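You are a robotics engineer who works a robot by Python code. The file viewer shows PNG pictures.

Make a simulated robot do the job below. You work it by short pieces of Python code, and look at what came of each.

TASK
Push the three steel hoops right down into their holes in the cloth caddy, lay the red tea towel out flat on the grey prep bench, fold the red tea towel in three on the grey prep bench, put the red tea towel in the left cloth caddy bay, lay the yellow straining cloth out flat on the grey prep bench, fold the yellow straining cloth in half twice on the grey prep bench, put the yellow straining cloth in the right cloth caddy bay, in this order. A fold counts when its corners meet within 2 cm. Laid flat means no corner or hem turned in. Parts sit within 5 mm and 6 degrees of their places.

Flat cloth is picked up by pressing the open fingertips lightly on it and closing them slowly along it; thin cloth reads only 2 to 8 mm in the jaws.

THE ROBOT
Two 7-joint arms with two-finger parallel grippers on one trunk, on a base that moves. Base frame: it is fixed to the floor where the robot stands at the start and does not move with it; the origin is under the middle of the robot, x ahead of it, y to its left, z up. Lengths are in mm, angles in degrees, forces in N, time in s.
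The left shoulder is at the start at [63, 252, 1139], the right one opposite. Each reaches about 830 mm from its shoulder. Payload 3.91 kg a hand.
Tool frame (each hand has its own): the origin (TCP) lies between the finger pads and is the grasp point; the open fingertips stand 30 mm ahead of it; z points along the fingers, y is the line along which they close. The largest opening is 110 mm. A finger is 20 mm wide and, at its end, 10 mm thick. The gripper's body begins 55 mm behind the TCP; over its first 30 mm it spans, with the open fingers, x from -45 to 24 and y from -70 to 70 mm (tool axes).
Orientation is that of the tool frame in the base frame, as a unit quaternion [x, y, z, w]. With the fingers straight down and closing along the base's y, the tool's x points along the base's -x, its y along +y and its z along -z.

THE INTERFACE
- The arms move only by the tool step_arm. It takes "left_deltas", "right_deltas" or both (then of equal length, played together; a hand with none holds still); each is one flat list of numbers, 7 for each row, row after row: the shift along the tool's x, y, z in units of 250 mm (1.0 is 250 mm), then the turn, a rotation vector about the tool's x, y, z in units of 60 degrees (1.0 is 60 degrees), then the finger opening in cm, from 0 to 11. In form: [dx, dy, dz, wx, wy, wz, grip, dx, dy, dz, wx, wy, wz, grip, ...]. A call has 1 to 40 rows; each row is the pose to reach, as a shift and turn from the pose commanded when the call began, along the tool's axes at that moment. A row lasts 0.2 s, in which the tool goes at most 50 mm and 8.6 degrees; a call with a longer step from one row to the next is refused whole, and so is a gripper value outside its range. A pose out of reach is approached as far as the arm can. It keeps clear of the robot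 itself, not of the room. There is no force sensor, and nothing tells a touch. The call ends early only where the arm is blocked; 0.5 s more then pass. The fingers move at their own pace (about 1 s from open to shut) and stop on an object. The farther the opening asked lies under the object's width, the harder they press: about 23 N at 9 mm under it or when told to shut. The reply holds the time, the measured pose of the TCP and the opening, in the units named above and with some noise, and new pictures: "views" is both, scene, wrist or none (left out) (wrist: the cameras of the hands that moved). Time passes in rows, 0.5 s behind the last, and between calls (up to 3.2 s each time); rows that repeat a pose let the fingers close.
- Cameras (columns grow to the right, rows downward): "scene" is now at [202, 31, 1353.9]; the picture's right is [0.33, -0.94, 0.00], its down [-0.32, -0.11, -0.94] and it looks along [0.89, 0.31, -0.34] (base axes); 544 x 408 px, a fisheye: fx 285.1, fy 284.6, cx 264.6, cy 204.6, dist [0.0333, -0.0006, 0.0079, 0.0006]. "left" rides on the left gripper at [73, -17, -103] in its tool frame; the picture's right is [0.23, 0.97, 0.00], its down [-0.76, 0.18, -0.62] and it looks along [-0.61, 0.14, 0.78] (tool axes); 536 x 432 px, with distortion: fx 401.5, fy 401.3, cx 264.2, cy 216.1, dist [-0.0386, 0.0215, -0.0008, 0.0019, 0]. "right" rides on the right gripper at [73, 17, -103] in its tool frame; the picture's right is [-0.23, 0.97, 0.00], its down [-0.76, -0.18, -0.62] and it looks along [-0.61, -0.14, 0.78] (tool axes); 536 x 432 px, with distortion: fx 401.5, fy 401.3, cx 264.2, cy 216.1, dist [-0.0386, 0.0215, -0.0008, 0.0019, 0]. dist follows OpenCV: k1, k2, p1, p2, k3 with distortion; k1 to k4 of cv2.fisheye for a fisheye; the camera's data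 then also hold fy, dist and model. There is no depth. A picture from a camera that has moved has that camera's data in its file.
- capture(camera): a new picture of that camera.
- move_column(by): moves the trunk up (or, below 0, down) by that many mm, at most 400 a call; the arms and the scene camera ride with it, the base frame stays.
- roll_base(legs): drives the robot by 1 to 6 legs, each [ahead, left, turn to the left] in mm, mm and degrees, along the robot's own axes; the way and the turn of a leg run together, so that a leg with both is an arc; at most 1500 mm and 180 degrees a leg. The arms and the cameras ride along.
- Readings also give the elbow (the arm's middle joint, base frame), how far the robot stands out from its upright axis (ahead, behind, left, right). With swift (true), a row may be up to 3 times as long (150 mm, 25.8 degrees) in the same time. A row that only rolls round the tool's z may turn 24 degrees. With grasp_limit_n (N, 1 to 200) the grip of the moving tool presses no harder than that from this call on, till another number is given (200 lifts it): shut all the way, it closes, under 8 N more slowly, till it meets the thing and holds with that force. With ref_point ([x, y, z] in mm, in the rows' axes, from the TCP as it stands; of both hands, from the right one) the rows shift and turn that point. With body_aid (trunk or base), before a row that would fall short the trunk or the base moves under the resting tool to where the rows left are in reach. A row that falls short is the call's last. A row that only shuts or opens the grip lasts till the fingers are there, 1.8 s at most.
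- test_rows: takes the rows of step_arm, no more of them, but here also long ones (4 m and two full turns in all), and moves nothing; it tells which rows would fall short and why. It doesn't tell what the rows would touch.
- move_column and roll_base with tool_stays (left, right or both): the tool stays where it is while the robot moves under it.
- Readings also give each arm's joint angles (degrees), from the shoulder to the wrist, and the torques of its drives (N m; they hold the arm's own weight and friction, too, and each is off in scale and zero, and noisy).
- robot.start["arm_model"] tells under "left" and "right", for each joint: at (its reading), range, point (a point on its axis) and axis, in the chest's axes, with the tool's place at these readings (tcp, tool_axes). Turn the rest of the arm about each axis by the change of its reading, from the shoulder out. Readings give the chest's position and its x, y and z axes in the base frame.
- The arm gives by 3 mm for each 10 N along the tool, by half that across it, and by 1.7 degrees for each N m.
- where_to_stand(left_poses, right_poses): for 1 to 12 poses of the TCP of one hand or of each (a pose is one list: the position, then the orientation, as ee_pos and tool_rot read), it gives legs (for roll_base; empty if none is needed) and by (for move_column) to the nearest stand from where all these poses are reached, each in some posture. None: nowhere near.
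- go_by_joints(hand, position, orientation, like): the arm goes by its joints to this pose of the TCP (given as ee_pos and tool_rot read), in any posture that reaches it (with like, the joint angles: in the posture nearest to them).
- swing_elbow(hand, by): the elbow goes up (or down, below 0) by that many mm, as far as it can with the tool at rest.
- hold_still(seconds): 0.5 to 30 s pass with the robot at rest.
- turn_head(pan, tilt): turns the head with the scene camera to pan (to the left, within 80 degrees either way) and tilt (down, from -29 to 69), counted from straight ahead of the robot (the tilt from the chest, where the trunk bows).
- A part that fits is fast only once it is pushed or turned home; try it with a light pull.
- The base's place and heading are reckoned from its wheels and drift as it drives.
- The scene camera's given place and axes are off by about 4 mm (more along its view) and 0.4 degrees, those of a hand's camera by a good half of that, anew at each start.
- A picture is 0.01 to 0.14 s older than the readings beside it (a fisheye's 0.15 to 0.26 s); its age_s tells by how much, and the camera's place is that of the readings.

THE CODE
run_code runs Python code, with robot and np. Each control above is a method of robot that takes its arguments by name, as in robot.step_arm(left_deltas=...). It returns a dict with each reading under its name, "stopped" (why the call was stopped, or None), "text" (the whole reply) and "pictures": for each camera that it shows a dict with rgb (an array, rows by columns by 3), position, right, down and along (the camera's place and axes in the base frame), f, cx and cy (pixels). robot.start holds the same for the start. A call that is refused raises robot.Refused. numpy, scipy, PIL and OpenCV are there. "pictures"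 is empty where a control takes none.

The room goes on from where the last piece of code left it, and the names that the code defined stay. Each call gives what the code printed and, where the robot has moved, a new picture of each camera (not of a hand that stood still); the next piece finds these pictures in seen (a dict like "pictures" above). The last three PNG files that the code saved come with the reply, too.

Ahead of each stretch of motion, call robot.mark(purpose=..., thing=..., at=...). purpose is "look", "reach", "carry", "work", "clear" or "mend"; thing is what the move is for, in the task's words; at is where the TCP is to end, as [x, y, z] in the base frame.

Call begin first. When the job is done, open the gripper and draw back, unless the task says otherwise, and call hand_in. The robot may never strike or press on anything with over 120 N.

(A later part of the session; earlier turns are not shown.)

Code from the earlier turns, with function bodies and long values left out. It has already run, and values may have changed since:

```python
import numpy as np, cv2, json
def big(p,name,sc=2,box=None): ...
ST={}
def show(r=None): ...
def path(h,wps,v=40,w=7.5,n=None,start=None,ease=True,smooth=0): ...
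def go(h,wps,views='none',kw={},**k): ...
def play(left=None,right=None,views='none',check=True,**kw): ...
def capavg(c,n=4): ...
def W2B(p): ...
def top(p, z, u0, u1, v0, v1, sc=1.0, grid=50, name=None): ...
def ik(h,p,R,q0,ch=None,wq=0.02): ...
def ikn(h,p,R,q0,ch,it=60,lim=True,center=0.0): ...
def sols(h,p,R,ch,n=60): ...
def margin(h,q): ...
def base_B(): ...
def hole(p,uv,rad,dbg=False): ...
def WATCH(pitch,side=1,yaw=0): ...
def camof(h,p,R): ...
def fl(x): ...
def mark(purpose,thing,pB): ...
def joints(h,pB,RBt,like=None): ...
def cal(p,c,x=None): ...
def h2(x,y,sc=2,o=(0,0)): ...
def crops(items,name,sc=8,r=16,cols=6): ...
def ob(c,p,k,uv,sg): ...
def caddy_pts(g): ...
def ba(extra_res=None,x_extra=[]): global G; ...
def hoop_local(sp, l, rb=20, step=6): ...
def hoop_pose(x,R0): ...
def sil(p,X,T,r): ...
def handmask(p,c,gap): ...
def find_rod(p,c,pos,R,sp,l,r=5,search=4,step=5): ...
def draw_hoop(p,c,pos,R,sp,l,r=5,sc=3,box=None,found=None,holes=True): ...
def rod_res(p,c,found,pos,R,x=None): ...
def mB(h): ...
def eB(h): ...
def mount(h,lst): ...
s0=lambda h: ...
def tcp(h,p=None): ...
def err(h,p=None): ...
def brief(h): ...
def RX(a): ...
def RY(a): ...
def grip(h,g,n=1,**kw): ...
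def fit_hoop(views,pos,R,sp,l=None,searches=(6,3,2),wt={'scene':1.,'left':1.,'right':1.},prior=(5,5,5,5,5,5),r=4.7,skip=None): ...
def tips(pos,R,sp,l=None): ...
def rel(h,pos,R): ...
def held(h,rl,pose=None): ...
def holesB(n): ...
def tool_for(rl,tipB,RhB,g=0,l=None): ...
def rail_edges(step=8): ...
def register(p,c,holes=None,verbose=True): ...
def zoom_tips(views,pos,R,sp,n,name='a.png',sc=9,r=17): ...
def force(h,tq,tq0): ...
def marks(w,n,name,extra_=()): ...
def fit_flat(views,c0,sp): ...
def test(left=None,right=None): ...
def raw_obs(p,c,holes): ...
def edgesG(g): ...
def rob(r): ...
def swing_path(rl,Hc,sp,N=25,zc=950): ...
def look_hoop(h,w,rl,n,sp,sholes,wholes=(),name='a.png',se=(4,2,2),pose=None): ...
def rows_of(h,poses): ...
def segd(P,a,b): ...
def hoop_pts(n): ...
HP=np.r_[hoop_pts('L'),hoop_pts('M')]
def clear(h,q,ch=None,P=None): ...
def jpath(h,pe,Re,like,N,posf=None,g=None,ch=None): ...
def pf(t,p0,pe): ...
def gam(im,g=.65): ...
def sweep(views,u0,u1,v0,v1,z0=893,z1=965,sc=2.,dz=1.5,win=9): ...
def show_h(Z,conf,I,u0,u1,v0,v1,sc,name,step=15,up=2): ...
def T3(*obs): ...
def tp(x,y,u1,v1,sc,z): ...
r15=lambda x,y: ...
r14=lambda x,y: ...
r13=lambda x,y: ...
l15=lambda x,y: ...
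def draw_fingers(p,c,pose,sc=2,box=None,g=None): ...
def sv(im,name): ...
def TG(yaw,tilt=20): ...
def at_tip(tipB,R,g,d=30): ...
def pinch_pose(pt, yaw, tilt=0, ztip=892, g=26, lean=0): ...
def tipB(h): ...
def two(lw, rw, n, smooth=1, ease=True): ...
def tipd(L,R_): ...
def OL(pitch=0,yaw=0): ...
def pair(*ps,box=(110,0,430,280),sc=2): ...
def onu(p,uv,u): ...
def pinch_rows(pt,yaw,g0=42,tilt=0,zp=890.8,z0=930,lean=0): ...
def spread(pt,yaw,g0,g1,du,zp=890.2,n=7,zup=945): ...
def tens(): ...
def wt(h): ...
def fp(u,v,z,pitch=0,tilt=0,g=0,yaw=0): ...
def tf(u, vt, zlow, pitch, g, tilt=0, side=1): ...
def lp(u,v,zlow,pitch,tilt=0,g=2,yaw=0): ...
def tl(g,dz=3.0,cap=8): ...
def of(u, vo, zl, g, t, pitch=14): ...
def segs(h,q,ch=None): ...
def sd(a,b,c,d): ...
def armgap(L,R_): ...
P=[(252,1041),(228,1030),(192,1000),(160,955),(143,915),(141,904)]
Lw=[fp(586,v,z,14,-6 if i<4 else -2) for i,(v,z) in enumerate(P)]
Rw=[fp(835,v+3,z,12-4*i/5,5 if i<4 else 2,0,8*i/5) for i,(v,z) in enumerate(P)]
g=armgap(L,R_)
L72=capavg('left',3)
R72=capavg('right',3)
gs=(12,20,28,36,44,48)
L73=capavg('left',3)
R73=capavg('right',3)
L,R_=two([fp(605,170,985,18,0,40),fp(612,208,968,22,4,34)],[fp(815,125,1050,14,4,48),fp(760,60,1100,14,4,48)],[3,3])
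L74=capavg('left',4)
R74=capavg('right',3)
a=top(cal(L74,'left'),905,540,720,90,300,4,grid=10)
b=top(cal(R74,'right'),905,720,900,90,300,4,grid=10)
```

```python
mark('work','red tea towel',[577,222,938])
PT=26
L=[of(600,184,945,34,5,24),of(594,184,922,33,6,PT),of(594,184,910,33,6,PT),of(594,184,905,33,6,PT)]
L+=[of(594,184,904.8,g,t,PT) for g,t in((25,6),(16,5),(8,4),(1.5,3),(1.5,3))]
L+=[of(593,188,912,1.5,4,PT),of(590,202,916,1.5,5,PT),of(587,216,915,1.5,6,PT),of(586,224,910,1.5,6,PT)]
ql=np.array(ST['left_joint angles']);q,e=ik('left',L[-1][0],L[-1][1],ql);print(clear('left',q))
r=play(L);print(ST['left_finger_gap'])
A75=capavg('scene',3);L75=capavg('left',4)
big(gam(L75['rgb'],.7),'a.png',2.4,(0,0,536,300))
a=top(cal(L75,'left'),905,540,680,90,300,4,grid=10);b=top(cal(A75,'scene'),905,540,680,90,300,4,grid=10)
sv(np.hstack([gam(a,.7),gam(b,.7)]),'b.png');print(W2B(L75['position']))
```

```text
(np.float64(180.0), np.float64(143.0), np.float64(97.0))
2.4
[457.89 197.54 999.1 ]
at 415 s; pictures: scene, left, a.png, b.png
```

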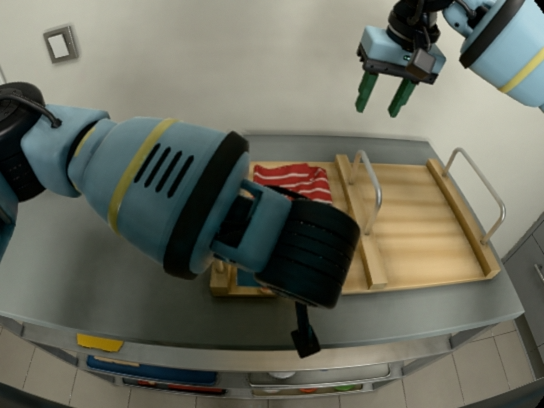

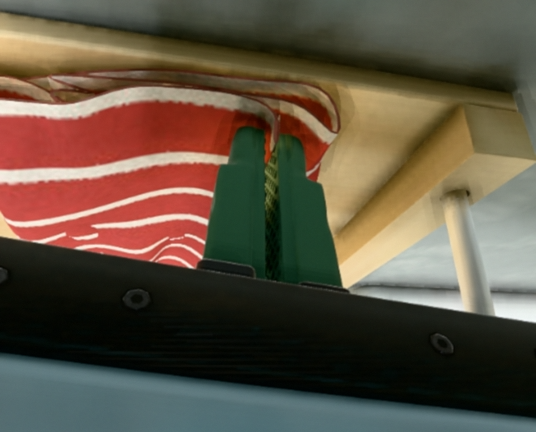

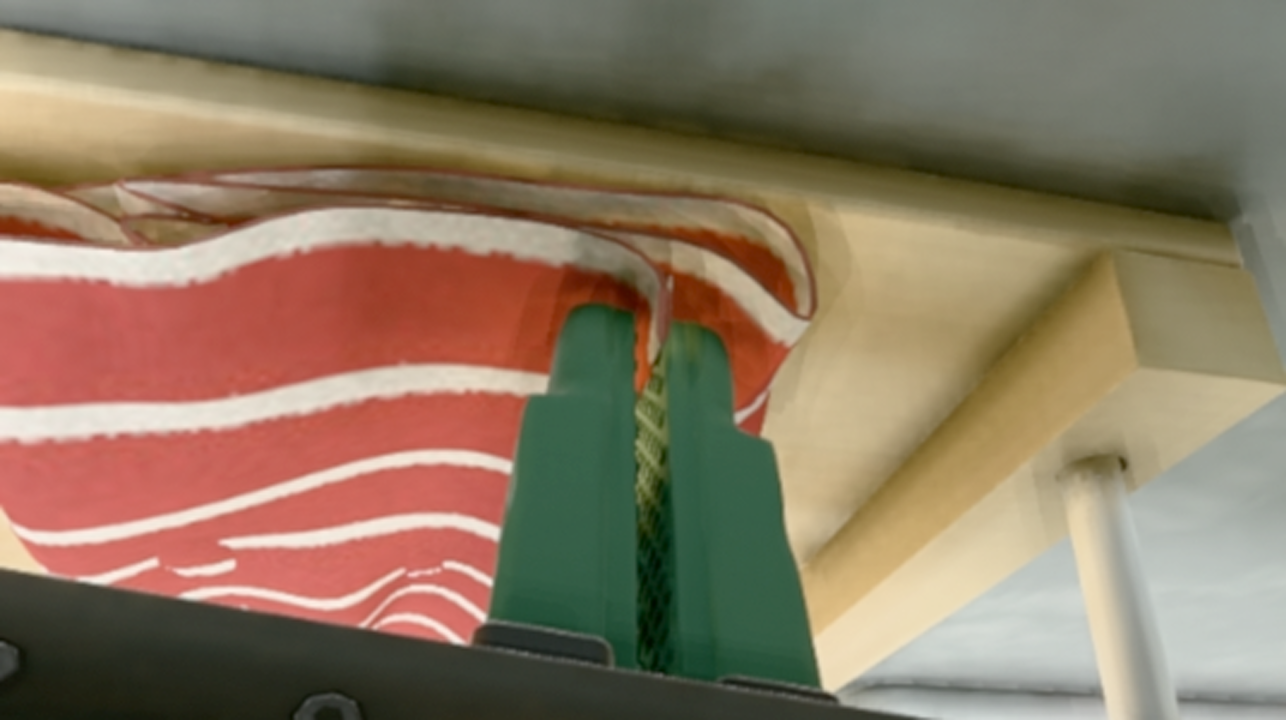

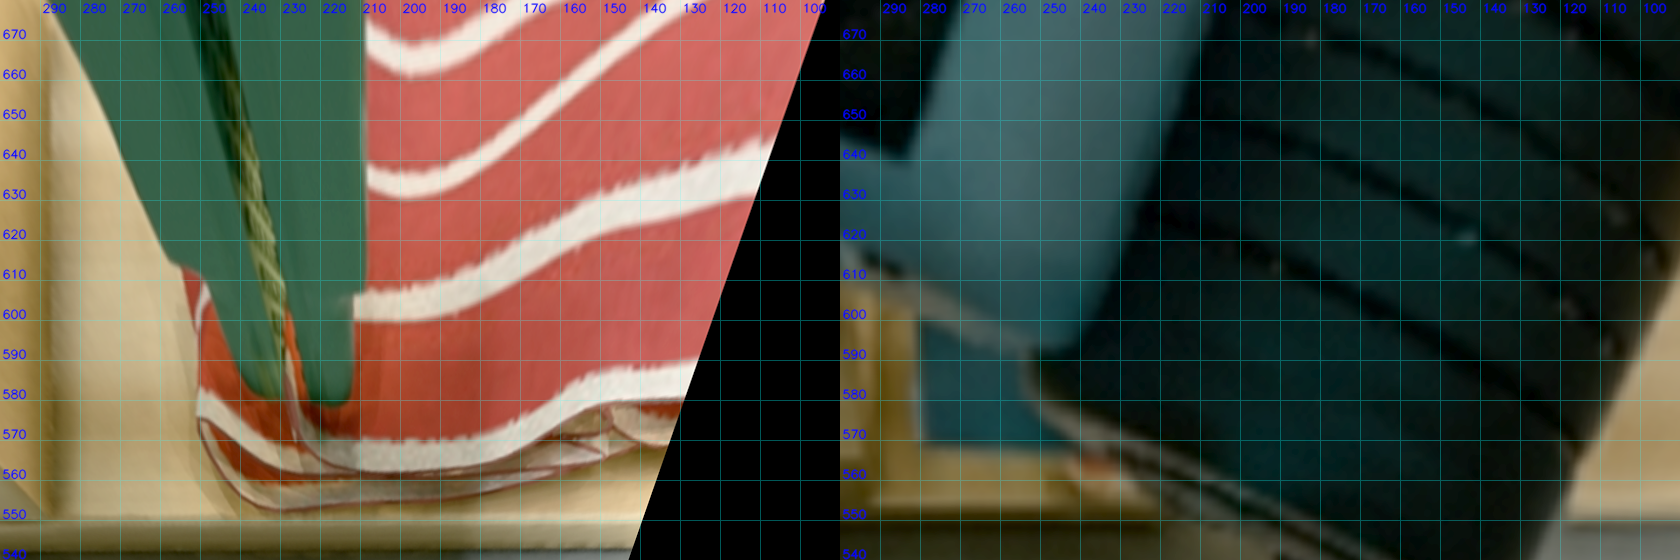

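```python
mark('clear','red tea towel',[575,215,975])
L=[of(585,228,907,1.5,5,PT),of(585,228,905.5,10,4,PT),of(585,228,905.5,20,4,PT),of(585,228,905.5,30,4,PT),of(585,226,915,34,6,PT),of(583,212,935,36,6,24),of(580,190,950,36,6,18)]
r=play(L)
A76=capavg('scene',3);L76=capavg('left',4)
big(gam(L76['rgb'],.7),'a.png',2.4,(0,0,536,300))
top(cal(L76,'left'),905,540,680,90,300,5,grid=10,name='b.png');print(W2B(L76['position']))
```

```text
[ 468.72  182.37 1058.5 ]
at 418 s; pictures: scene, left, a.png, b.png
```

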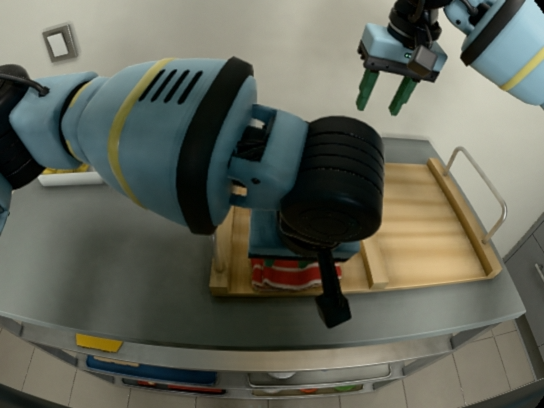

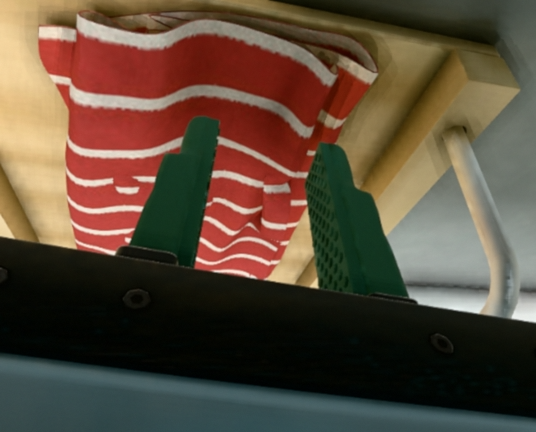

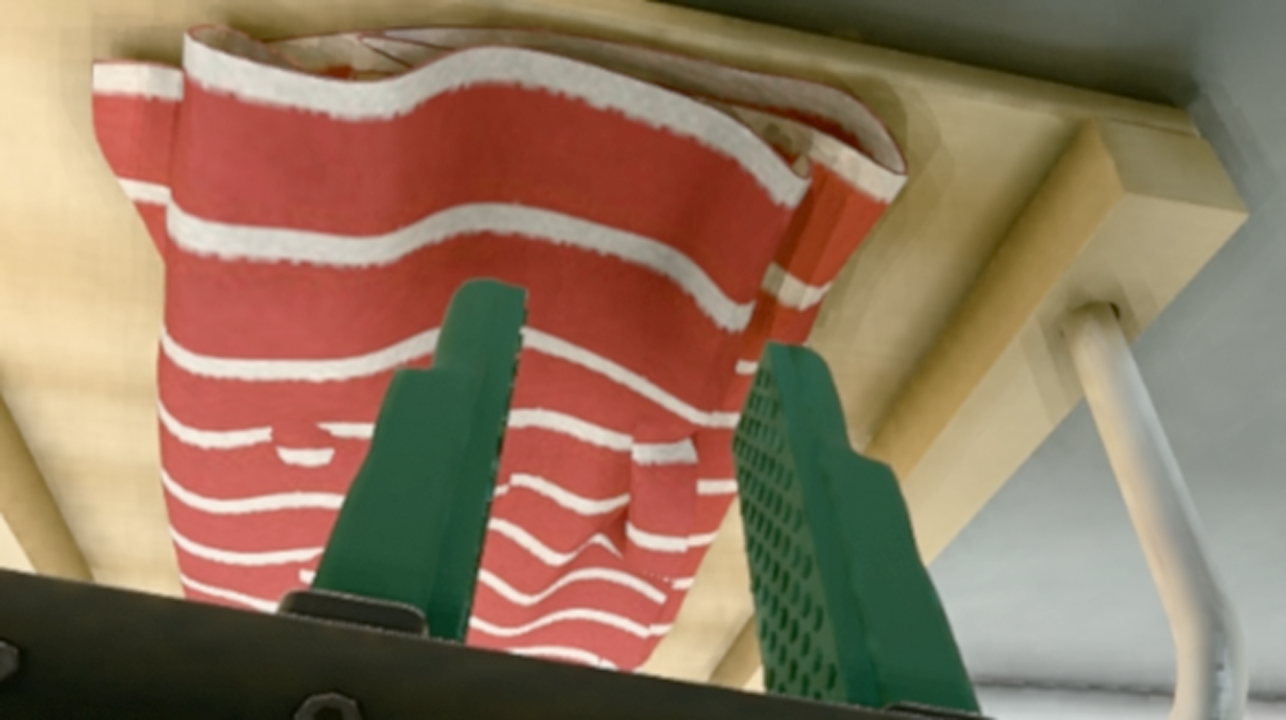

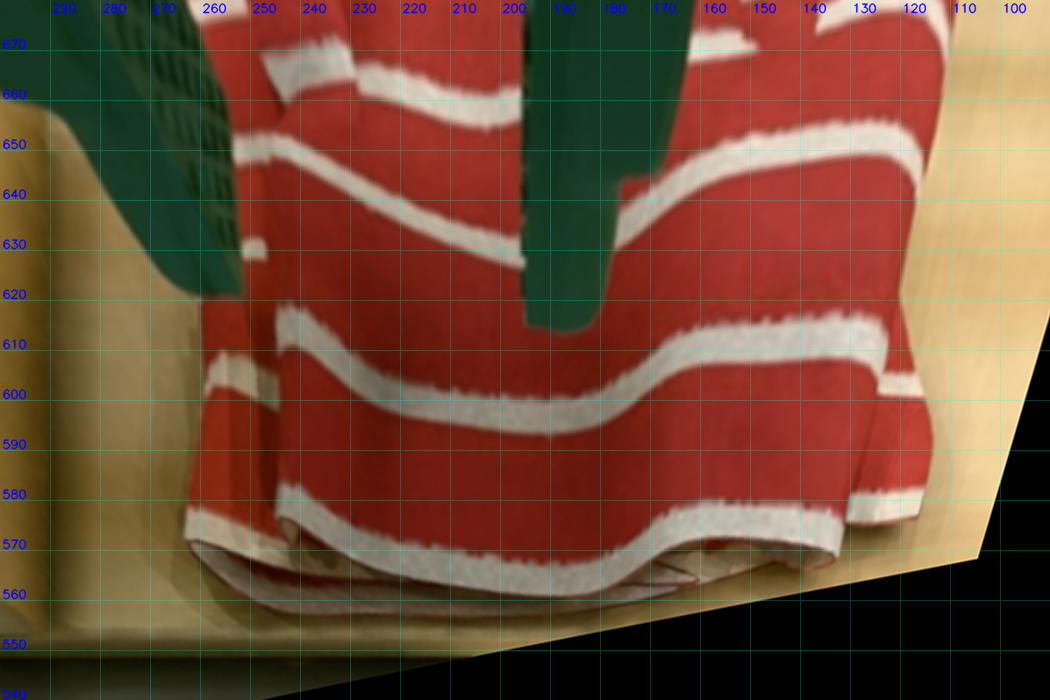

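```python
mark('reach','red tea towel',[565,250,990])
r=go('left',[fp(578,256,962,26,-8,44)],v=25)
L77=capavg('left',5)
big(gam(L77['rgb'],.7),'a.png',4,(130,0,420,200))
top(cal(L77,'left'),907,540,640,190,290,9,grid=10,name='b.png');print(W2B(L77['position']))
```

```text
[ 454.44  251.17 1051.9 ]
at 419 s; pictures: scene, left, a.png, b.png
```

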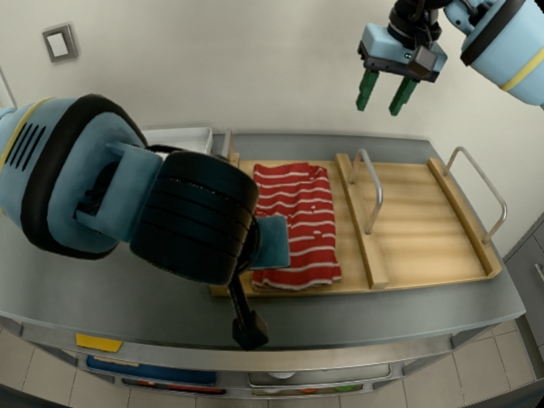

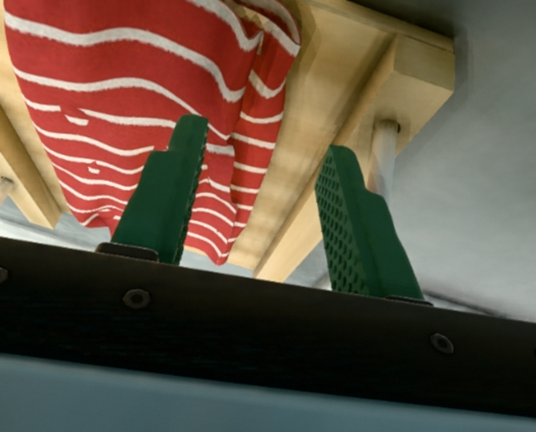

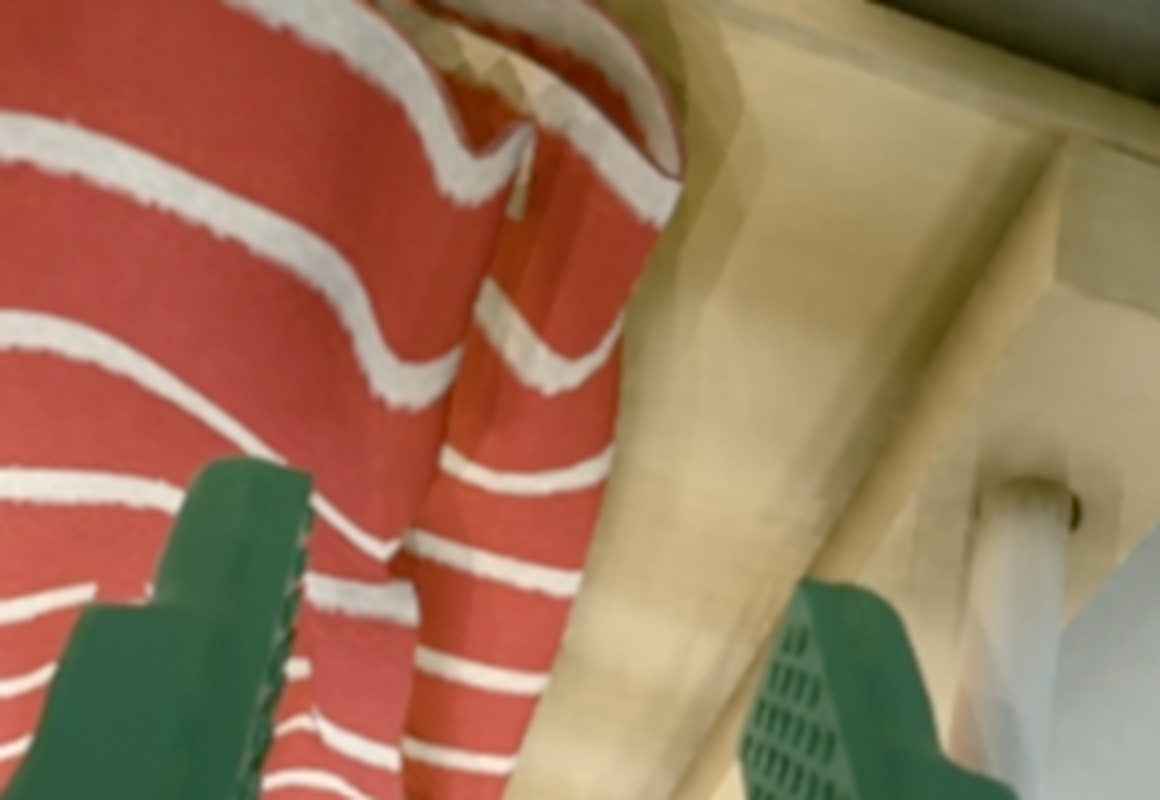

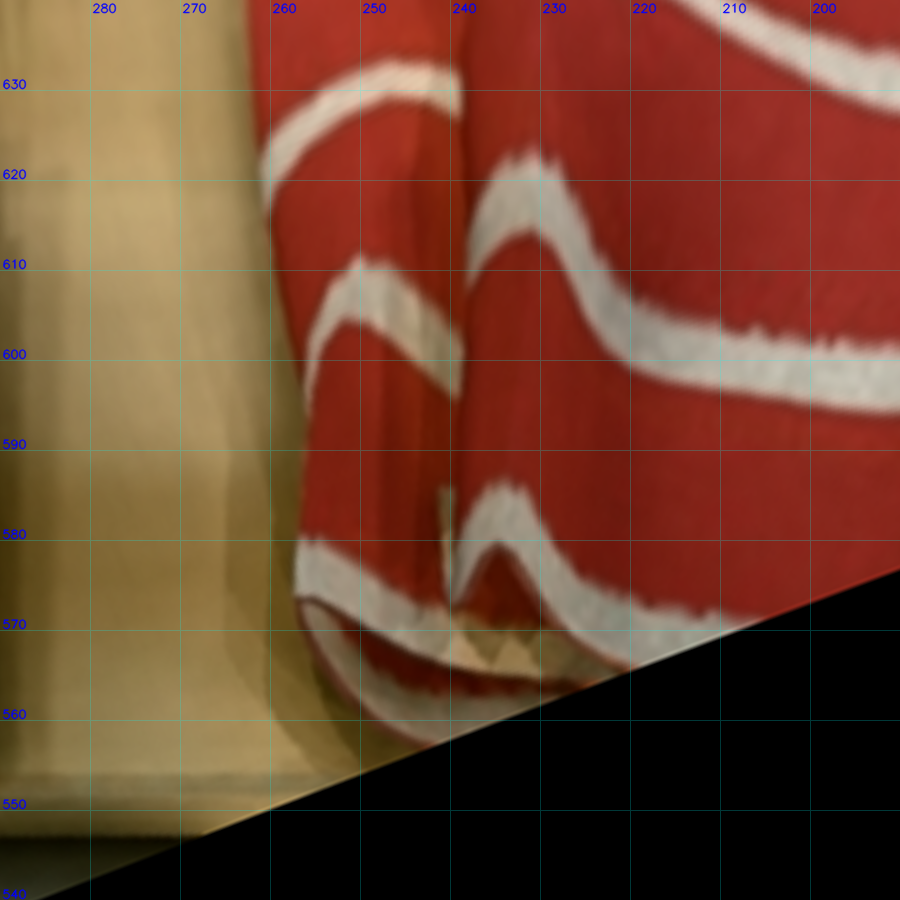

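```python
mark('work','red tea towel',[572,219,935])
PT=22
def lf(u,vo,zl,g,t,pitch=PT):
    # left (+v) finger: pad face at vo, its lowest pad-side corner at zl
    R=RX(t)*OL(pitch,0);c=np.array([u,vo,zl-min(R.apply([x,0,0])[2] for x in(-10,10))])-R.apply([0,g/2,0])
    return at_tip(c,R,g)
L=[lf(581,254,945,38,2,24),lf(583,247,928,34,4),lf(583,243,919,31,4),lf(583,237,915,27,4),lf(583,232,913,25,4),lf(583,231,908,25,4),lf(583,231,904.5,25,4),lf(583,231,904,25,4)]
for k in range(1,7): L.append(lf(583,231+21*k/6,904-1.5*k/6,25+44*k/6,4-4*k/6))
L+=[lf(583,252,910,69,0),lf(582,250,930,69,2),lf(580,228,950,60,4,18)]
r=play(L)
A78=capavg('scene',3);L78=capavg('left',5)
big(gam(L78['rgb'],.7),'a.png',2.4,(0,0,536,300))
top(cal(L78,'left'),905,540,680,90,300,5,grid=10,name='b.png');print(W2B(L78['position']))
```

```text
Traceback (most recent call last):
  File "code161", line 10, in <module>
    r=play(L)
  File "code5", line 13, in play
    r=upd(robot.step_arm(views=views if i+40>=n else 'none',**a,**kw))
          ~~~~~~~~~~~~~~^^^^^^^^^^^^^^^^^^^^^^^^^^^^^^^^^^^^^^^^^^^^^
Refused: row 1 steps farther than a row can; nothing moved
at 419 s; pictures: scene
```

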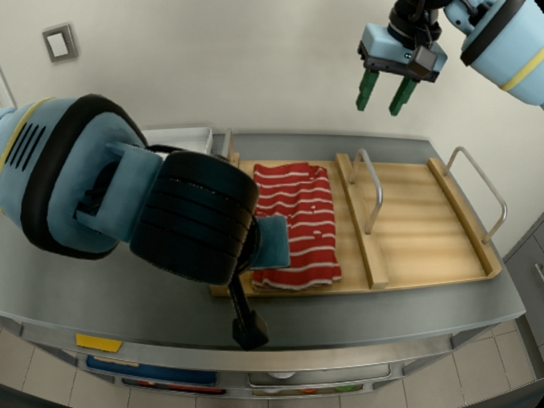

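```python
L=path('left',[L[0]],n=2,ease=False)+L[1:]
r=play(L)
A78=capavg('scene',3);L78=capavg('left',5)
big(gam(L78['rgb'],.7),'a.png',2.4,(0,0,536,300))
top(cal(L78,'left'),905,540,680,90,300,5,grid=10,name='b.png');print(W2B(L78['position']))
```

```text
[ 468.02  174.46 1054.4 ]
at 423 s; pictures: scene, left, a.png, b.png
```

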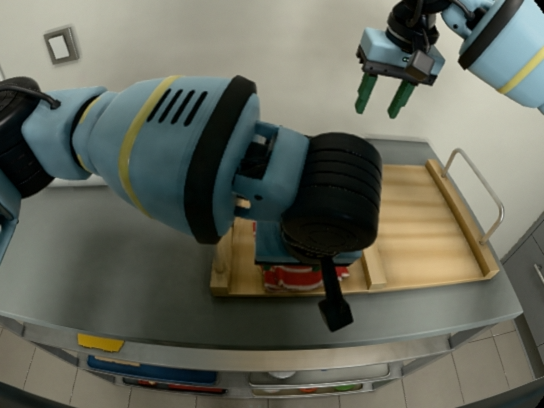

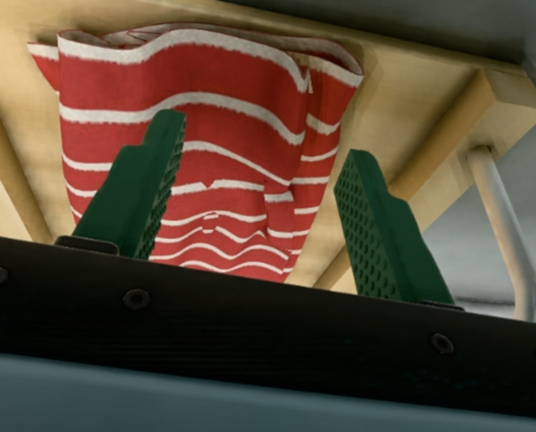

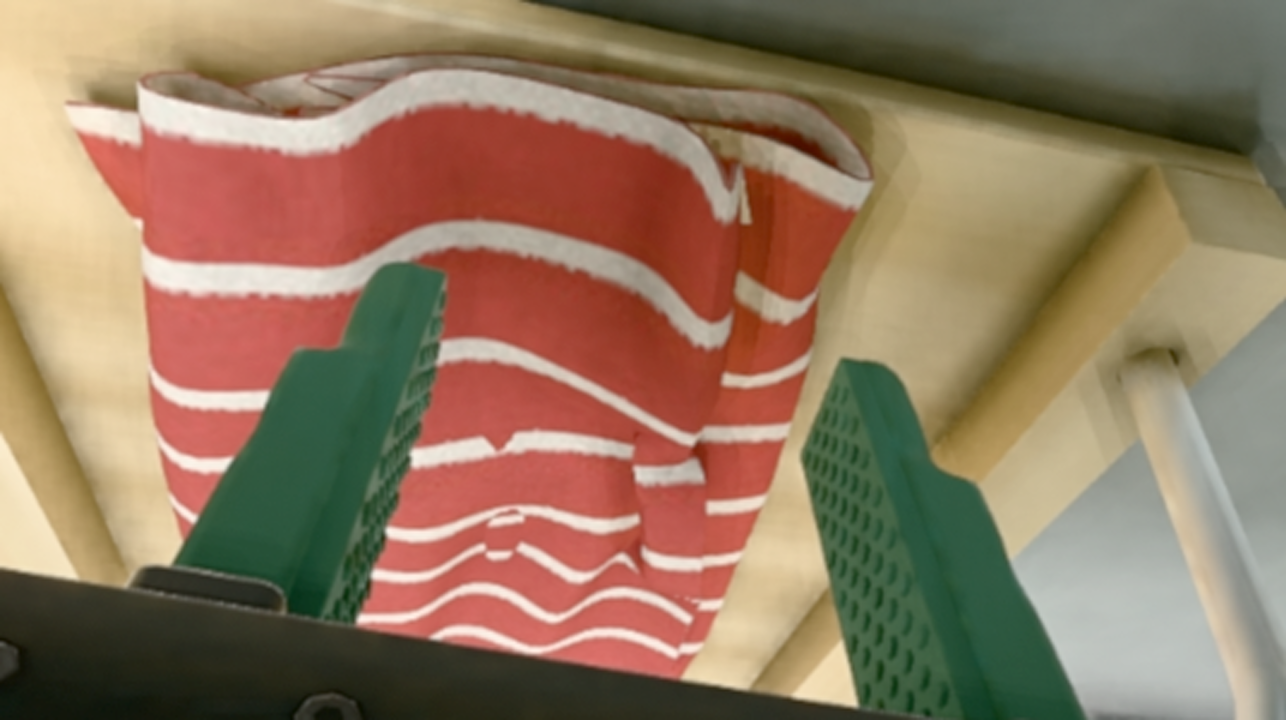

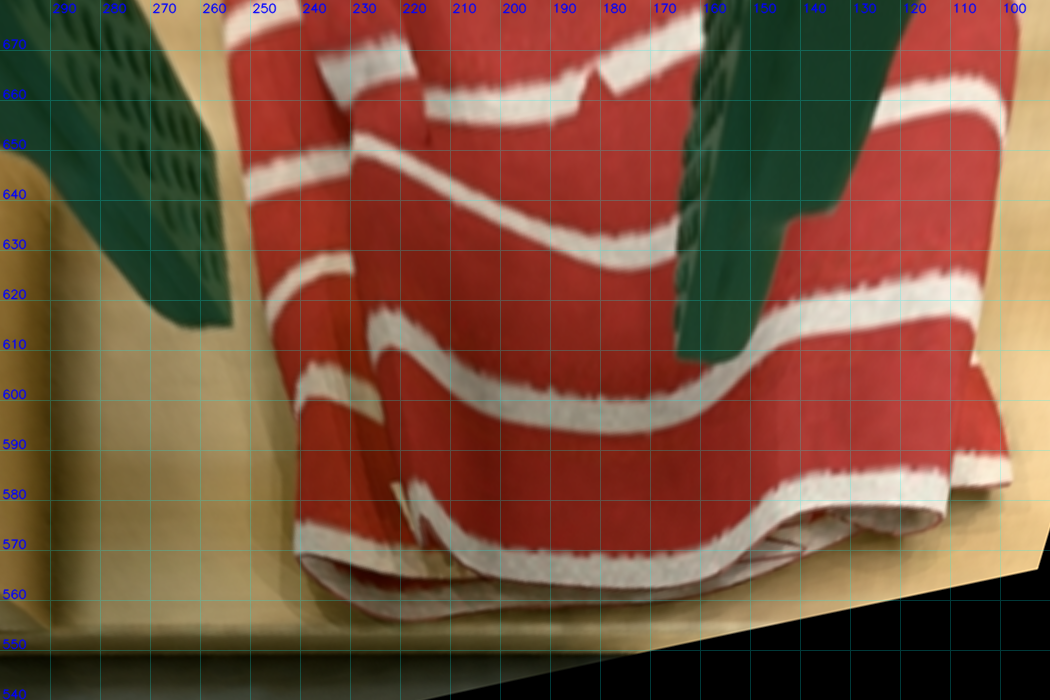

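```python
mark('reach','red tea towel',[850,110,1005])
L,R_=two([fp(585,150,965,14,0,40),fp(588,108,955,10,0,36)],[fp(820,70,1065,10,14,48,18),fp(852,98,985,6,24,48,32)],[3,4])
print(armgap(L,R_),test(L,R_))
qr=np.array(ST['right_joint angles'])
for x in R_:
    qr,e=ik('right',x[0],x[1],qr);S_=segs('right',qr);print([int(segd(HP,a,b).min()-r_) if np.linalg.norm(a-b)>1 else int(np.linalg.norm(HP-a,axis=1).min()-r_) for a,b,r_ in S_],end=' ')
print(W2B(HP).round(0)[::len(HP)//12])
```

```text
[(108, 0), (114, 0), (122, 0), (113, 0), (100, 0), (88, 0), (77, 6), (70, 18), (64, 19)] right hand would fall short: row 7, 8, 9 (row 7: joint 7 at its end (1 is at the shoulder); short by 12.0 mm and 2.0 degrees; another posture of the arm reaches the last pose; with body_aid the robot looks for a place from which the rows are in reach)
[266, 206, 107, 146, 168] [258, 199, 99, 138, 161] [245, 190, 88, 127, 151] [228, 178, 74, 113, 139] [215, 163, 58, 96, 120] [202, 147, 40, 78, 99] [189, 128, 24, 61, 79] [187, 116, 12, 48, 62] [185, 109, 8, 42, 53] [[ 587.  306. 1010.]
 [ 658.  306. 1010.]
 [ 729.  307. 1010.]
 [ 800.  307. 1010.]
 [ 587.  306.  923.]
 [ 587.  306. 1010.]
 [ 857.  307.  993.]
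 [ 678.   59. 1010.]
 [ 713.   59. 1010.]
 [ 747.   59. 1010.]
 [ 781.   60. 1010.]
 [ 658.   59.  975.]
 [ 788.   60.  958.]]
at 423 s; pictures: scene
```

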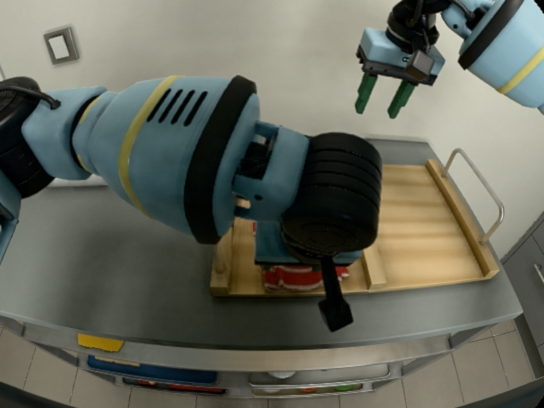

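```python
def hoopgap(h,X):
    q=np.array(ST[h+'_joint angles']);o=[]
    for x in X:
        q,e=ik(h,x[0],x[1],q);S_=segs(h,q)
        o.append(min(int(segd(HP,a,b).min()-r_) if np.linalg.norm(a-b)>1 else int(np.linalg.norm(HP-a,axis=1).min()-r_) for a,b,r_ in S_))
    return o
L,R_=two([fp(585,150,965,14,0,40),fp(588,108,955,10,0,36)],[fp(820,70,1065,10,14,48,6),fp(850,95,1000,6,24,48,8)],[3,4])
print(armgap(L,R_),test(L,R_),hoopgap('right',R_),hoopgap('left',L))
if min(hoopgap('right',R_))>12:
    r=play(L,R_)
    A79=capavg('scene',3);L79=capavg('left',4);R79=capavg('right',4)
    pair(L79,R79,box=(60,0,536,280),sc=1.8)
    a=top(cal(L79,'left'),903,540,700,70,250,4.5,grid=10);b=top(cal(R79,'right'),903,740,900,70,250,4.5,grid=10)
    sv(np.hstack([gam(a,.75),gam(b,.9)]),'b.png');print(W2B(L79['position']),W2B(R79['position']))
```

```text
[(107, 0), (111, 0), (119, 0), (113, 0), (101, 0), (89, 0), (77, 0), (67, 0), (60, 0)] every row is in reach [107, 99, 88, 75, 62, 47, 36, 29, 25] [50, 58, 68, 76, 66, 58, 50, 44, 41]
[ 492.7    91.85 1073.6 ] [ 762.85   47.88 1115.3 ]
at 425 s; pictures: scene, right, left, a.png, b.png
```

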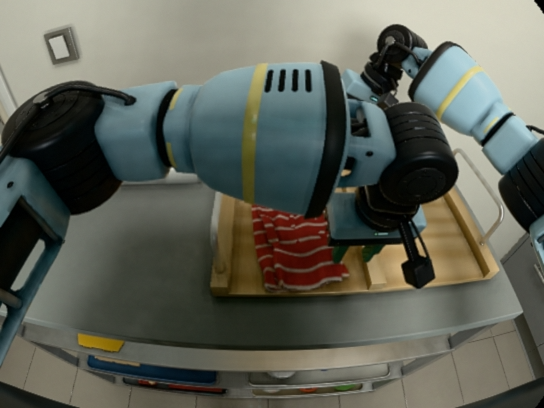

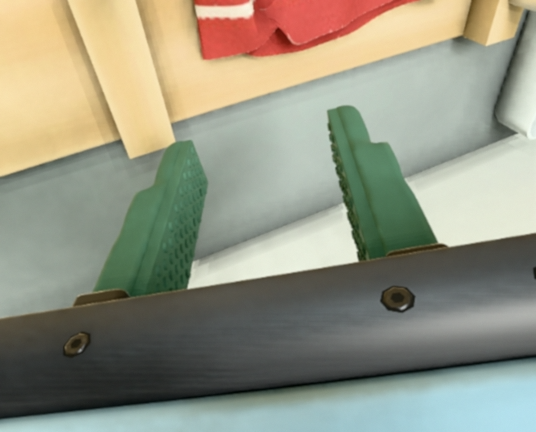

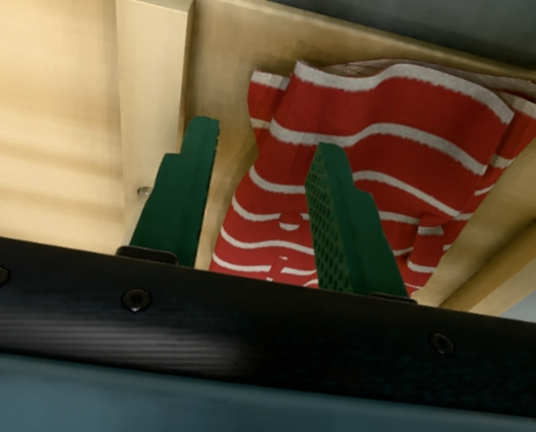

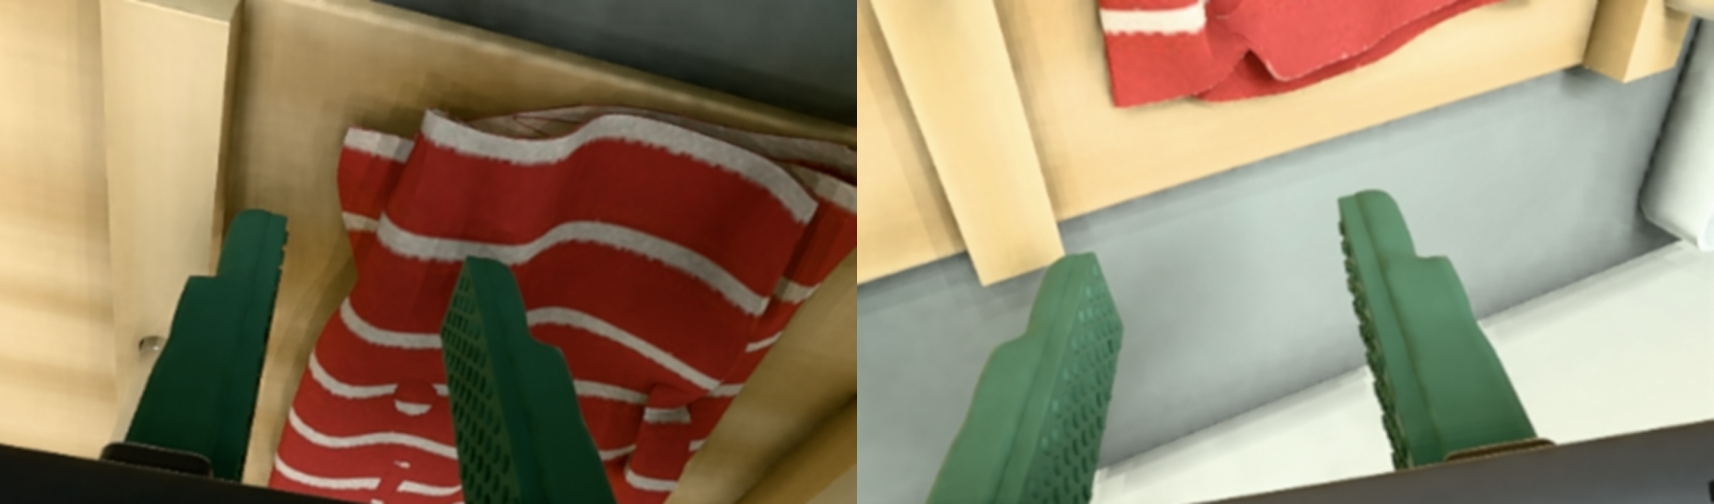

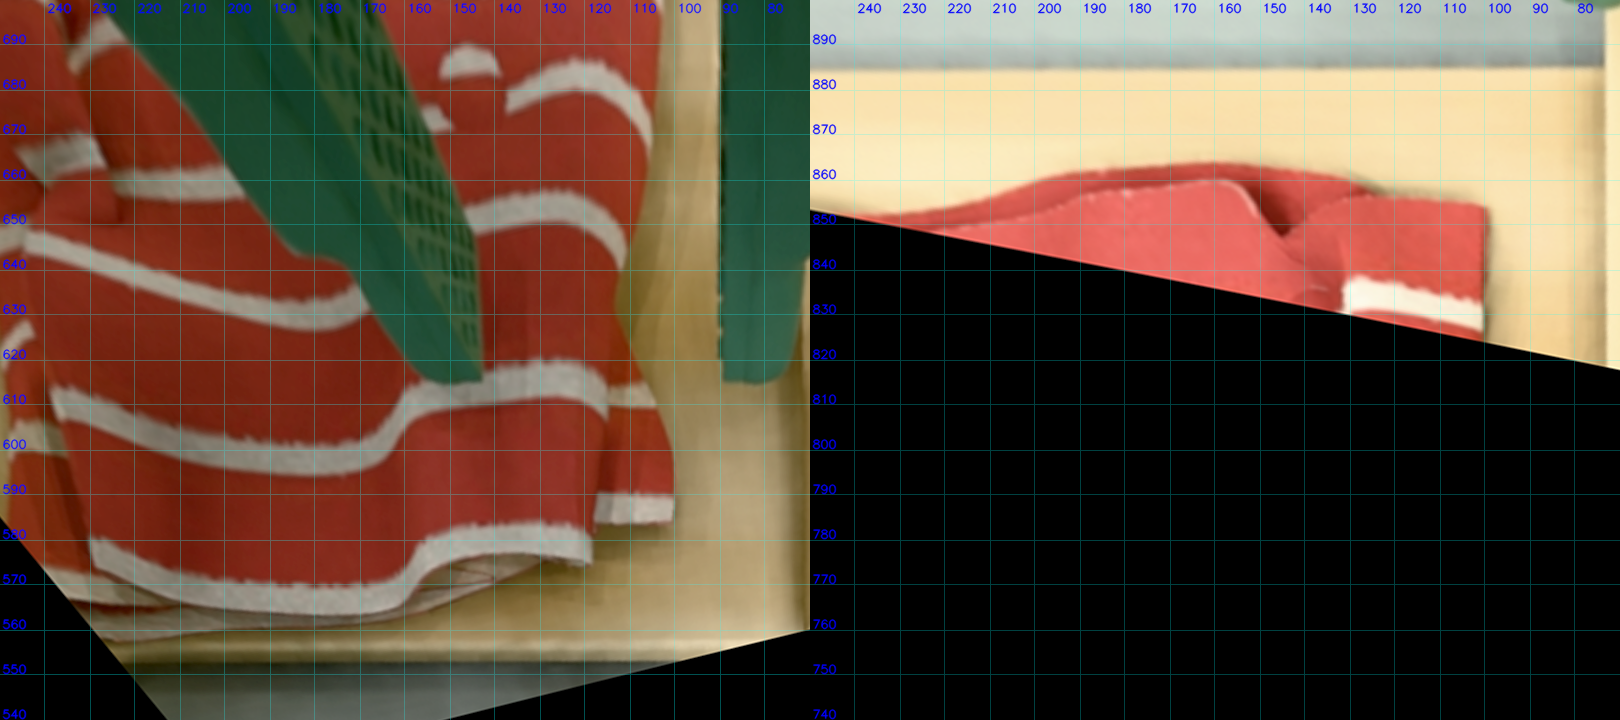

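```python
mark('work','red tea towel',[575,106,931])
def rf(u,vi,zl,g,t,pitch=8,yaw=8):
    R=RX(t)*OL(pitch,yaw);c=np.array([u,vi,zl-min(R.apply([x,0,0])[2] for x in(-10,10))])-R.apply([0,g/2,0])
    return at_tip(c,R,g)
R_=path('right',[rf(848,140,945,52,6),rf(846,146,918,54,1)],n=5,ease=False)+[rf(846,146,z,54,0) for z in(908,904,903.8)]+[rf(846,146,903.8,g,0) for g in(44,34,24,14,6,1.5)]+[rf(846,146,902,1.5,0)]
L=path('left',[lp(600,106,930,8,0,2),lp(603,106,915,6,0,2)],n=8,ease=False)+[lp(603,106,912,6,0,2)]*5+[lp(603,106,904,6,0,2),lp(603,106,899.8,6,0,2)]
n=len(R_)
L+=[lp(603-24*k/5,106-4*k/5,899.8,6,0,2) for k in range(0,6)]+[lp(579,102,908,6,0,2),lp(580,104,935,8,0,10),lp(584,112,955,10,0,30)]
print(armgap(L,R_),hoopgap('right',R_),hoopgap('left',L),test(L,R_))
```

```text
[(47, 0), (33, 0), (18, 0), (2, 0), (-13, 0), (-17, 0), (-20, 0), (-22, 0), (-25, 0), (-29, 0), (-32, 0), (-36, 0), (-39, 0), (-41, 0), (-41, 0), (-41, 0), (-39, 0), (-37, 0), (-35, 0), (-33, 0), (-31, 0), (-31, 0), (-21, 0), (-14, 0)] [17, 11, 9, 11, 15, 16, 15, 15, 19, 21, 22, 23, 24, 25, 25] [38, 34, 30, 27, 24, 22, 21, 19, 19, 19, 19, 19, 19, 19, 19, 19, 23, 26, 30, 34, 38, 37, 40, 47] every row is in reach
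at 425 s; pictures: scene
```

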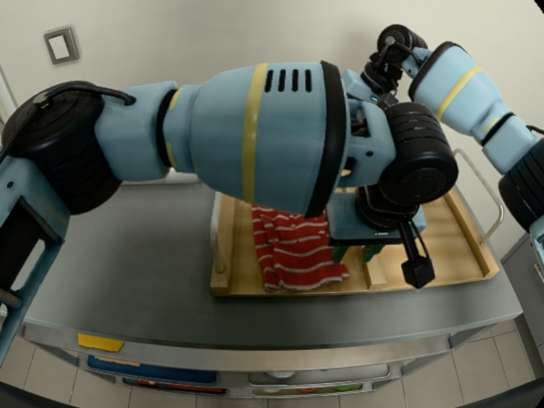

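```python
T=-22
L=path('left',[lp(598,104,935,10,T,2),lp(602,102,915,10,T,2)],n=8,ease=False)+[lp(602,102,912,10,T,2)]*5+[lp(602,102,904,10,T,2),lp(602,102,899.8,10,T,2)]
L+=[lp(602-24*k/5,102-4*k/5,899.8,10,T,2) for k in range(0,6)]+[lp(578,98,908,10,T,2),lp(580,104,935,10,T,10),lp(584,112,955,10,T,30)]
g=armgap(L,R_);print(g,hoopgap('left',L),test(L,R_))
if min(x[0] for x in g)>5:
    r=play(L,R_);print(ST['right_finger_gap'])
    A80=capavg('scene',3);L80=capavg('left',4);R80=capavg('right',4)
    pair(L80,R80,box=(60,0,536,280),sc=1.8)
    a=top(cal(L80,'left'),903,540,700,70,250,4.5,grid=10);b=top(cal(R80,'right'),903,740,900,70,250,4.5,grid=10)
    sv(np.hstack([gam(a,.75),gam(b,.9)]),'b.png');print(W2B(L80['position']),W2B(R80['position']))
```

```text
[(59, 0), (53, 0), (44, 0), (34, 0), (19, 0), (17, 0), (20, 0), (28, 0), (28, 0), (26, 0), (23, 0), (21, 0), (19, 0), (24, 0), (27, 0), (27, 0), (28, 0), (29, 0), (30, 0), (32, 0), (33, 0), (27, 0), (10, 0), (2, 0)] [42, 42, 43, 43, 44, 45, 46, 42, 42, 42, 42, 42, 42, 38, 35, 35, 36, 37, 38, 39, 40, 46, 60, 66] every row is in reach
at 425 s; pictures: scene
```

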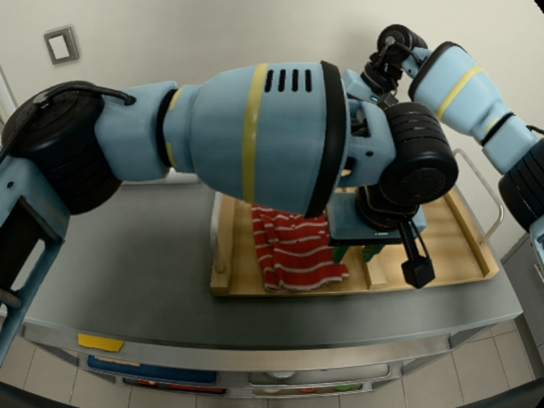

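```python
L=L[:-2]+[lp(574,102,930,13,T+2,10),lp(574,110,948,16,T+6,30)]
g=armgap(L,R_);print(g[-4:])
if min(x[0] for x in g)>5:
    r=play(L,R_);print(ST['right_finger_gap'])
    A80=capavg('scene',3);L80=capavg('left',4);R80=capavg('right',4)
    pair(L80,R80,box=(60,0,536,280),sc=1.8)
    a=top(cal(L80,'left'),903,540,700,70,250,4.5,grid=10);b=top(cal(R80,'right'),903,740,900,70,250,4.5,grid=10)
    sv(np.hstack([gam(a,.75),gam(b,.9)]),'b.png');print(W2B(L80['position']),W2B(R80['position']))
```

```text
[(33, 0), (27, 0), (15, 0), (7, 0)]
5.8
[ 465.7   122.48 1067.  ] [ 757.08  151.49 1026.7 ]
at 431 s; pictures: scene, right, left, a.png, b.png
```

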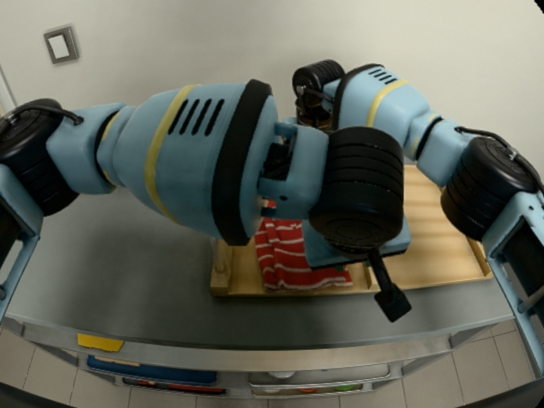

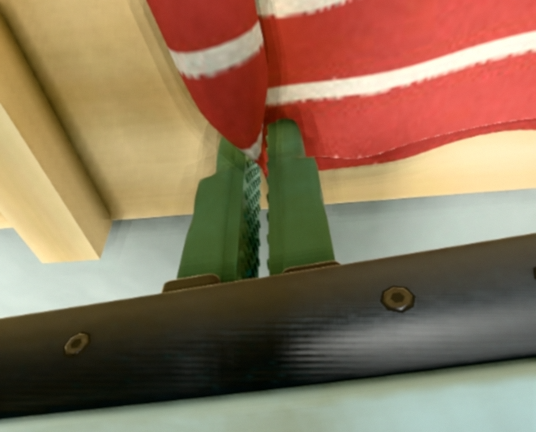

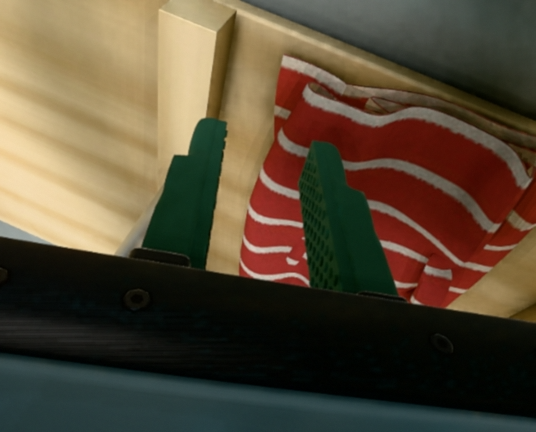

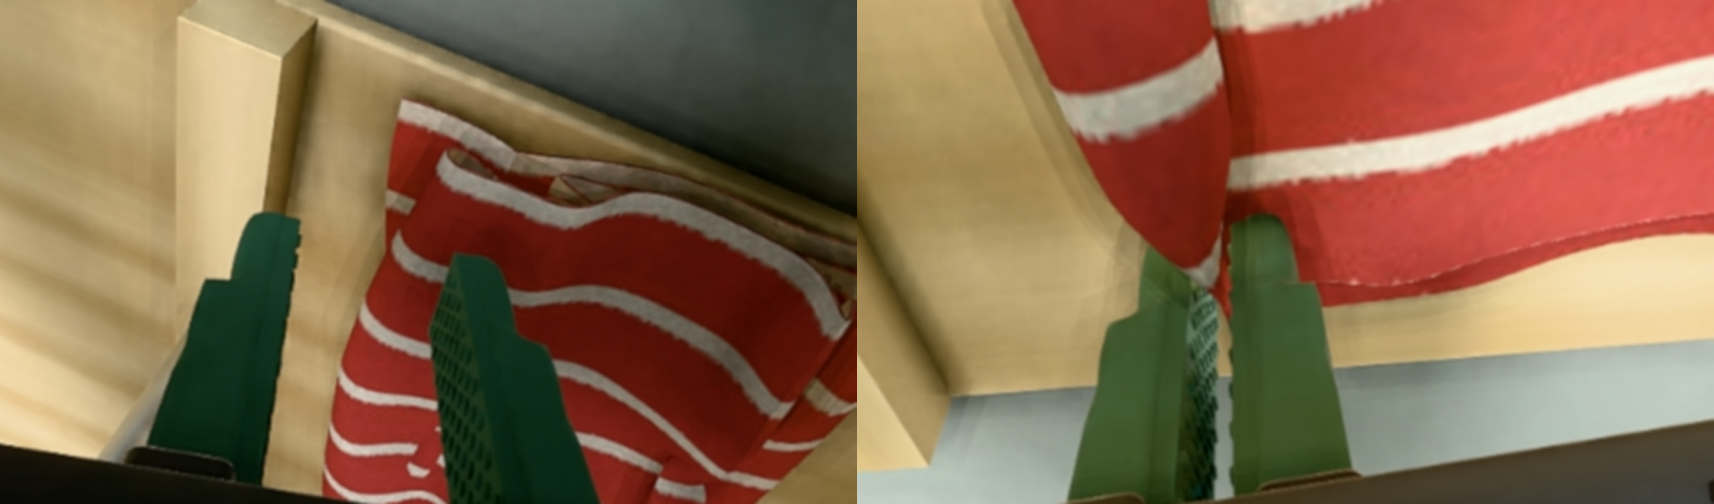

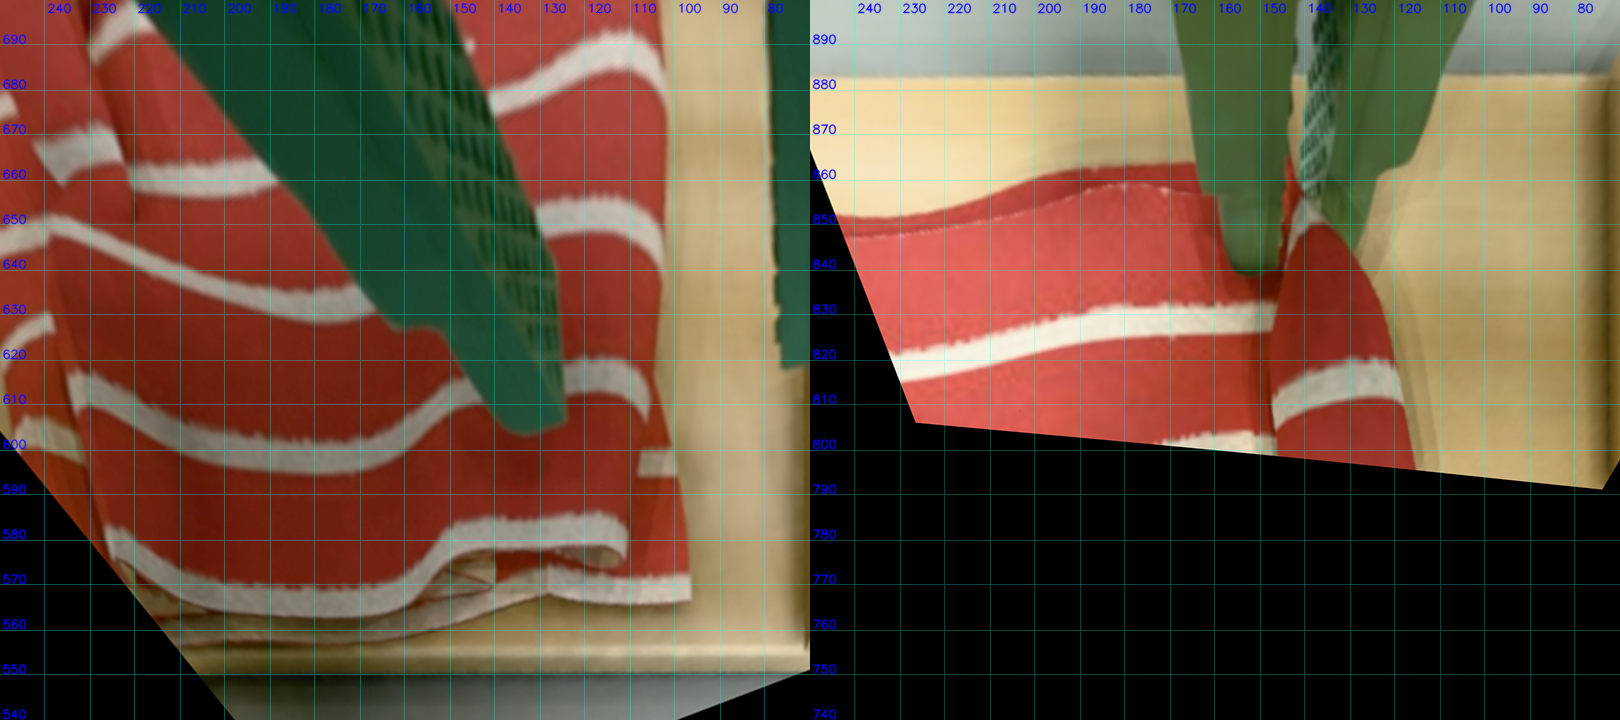

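```python
mark('look','red tea towel',[842,135,970])
R_=path('right',[fp(846,146,918,8,4,1.5,8),fp(847,156,946,6,18,1.5,8)],n=5)
L=path('left',[fp(572,170,965,22,-8,30)],n=5)
print(armgap(L,R_),hoopgap('right',R_),hoopgap('left',L))
r=play(L,R_);print(ST['right_finger_gap'])
A81=capavg('scene',3);L81=capavg('left',4);R81=capavg('right',4)
pair(L81,R81,box=(60,0,476,290),sc=2)
top(cal(R81,'right'),902,780,900,70,220,6,grid=10,name='b.png');print(W2B(R81['position']))
```

```text
[(21, 0), (40, 0), (57, 0), (74, 0), (83, 0)] [23, 22, 23, 24, 24] [77, 77, 69, 62, 59]
5.8
[ 761.25  123.56 1066.5 ]
at 433 s; pictures: scene, right, left, a.png, b.png
```

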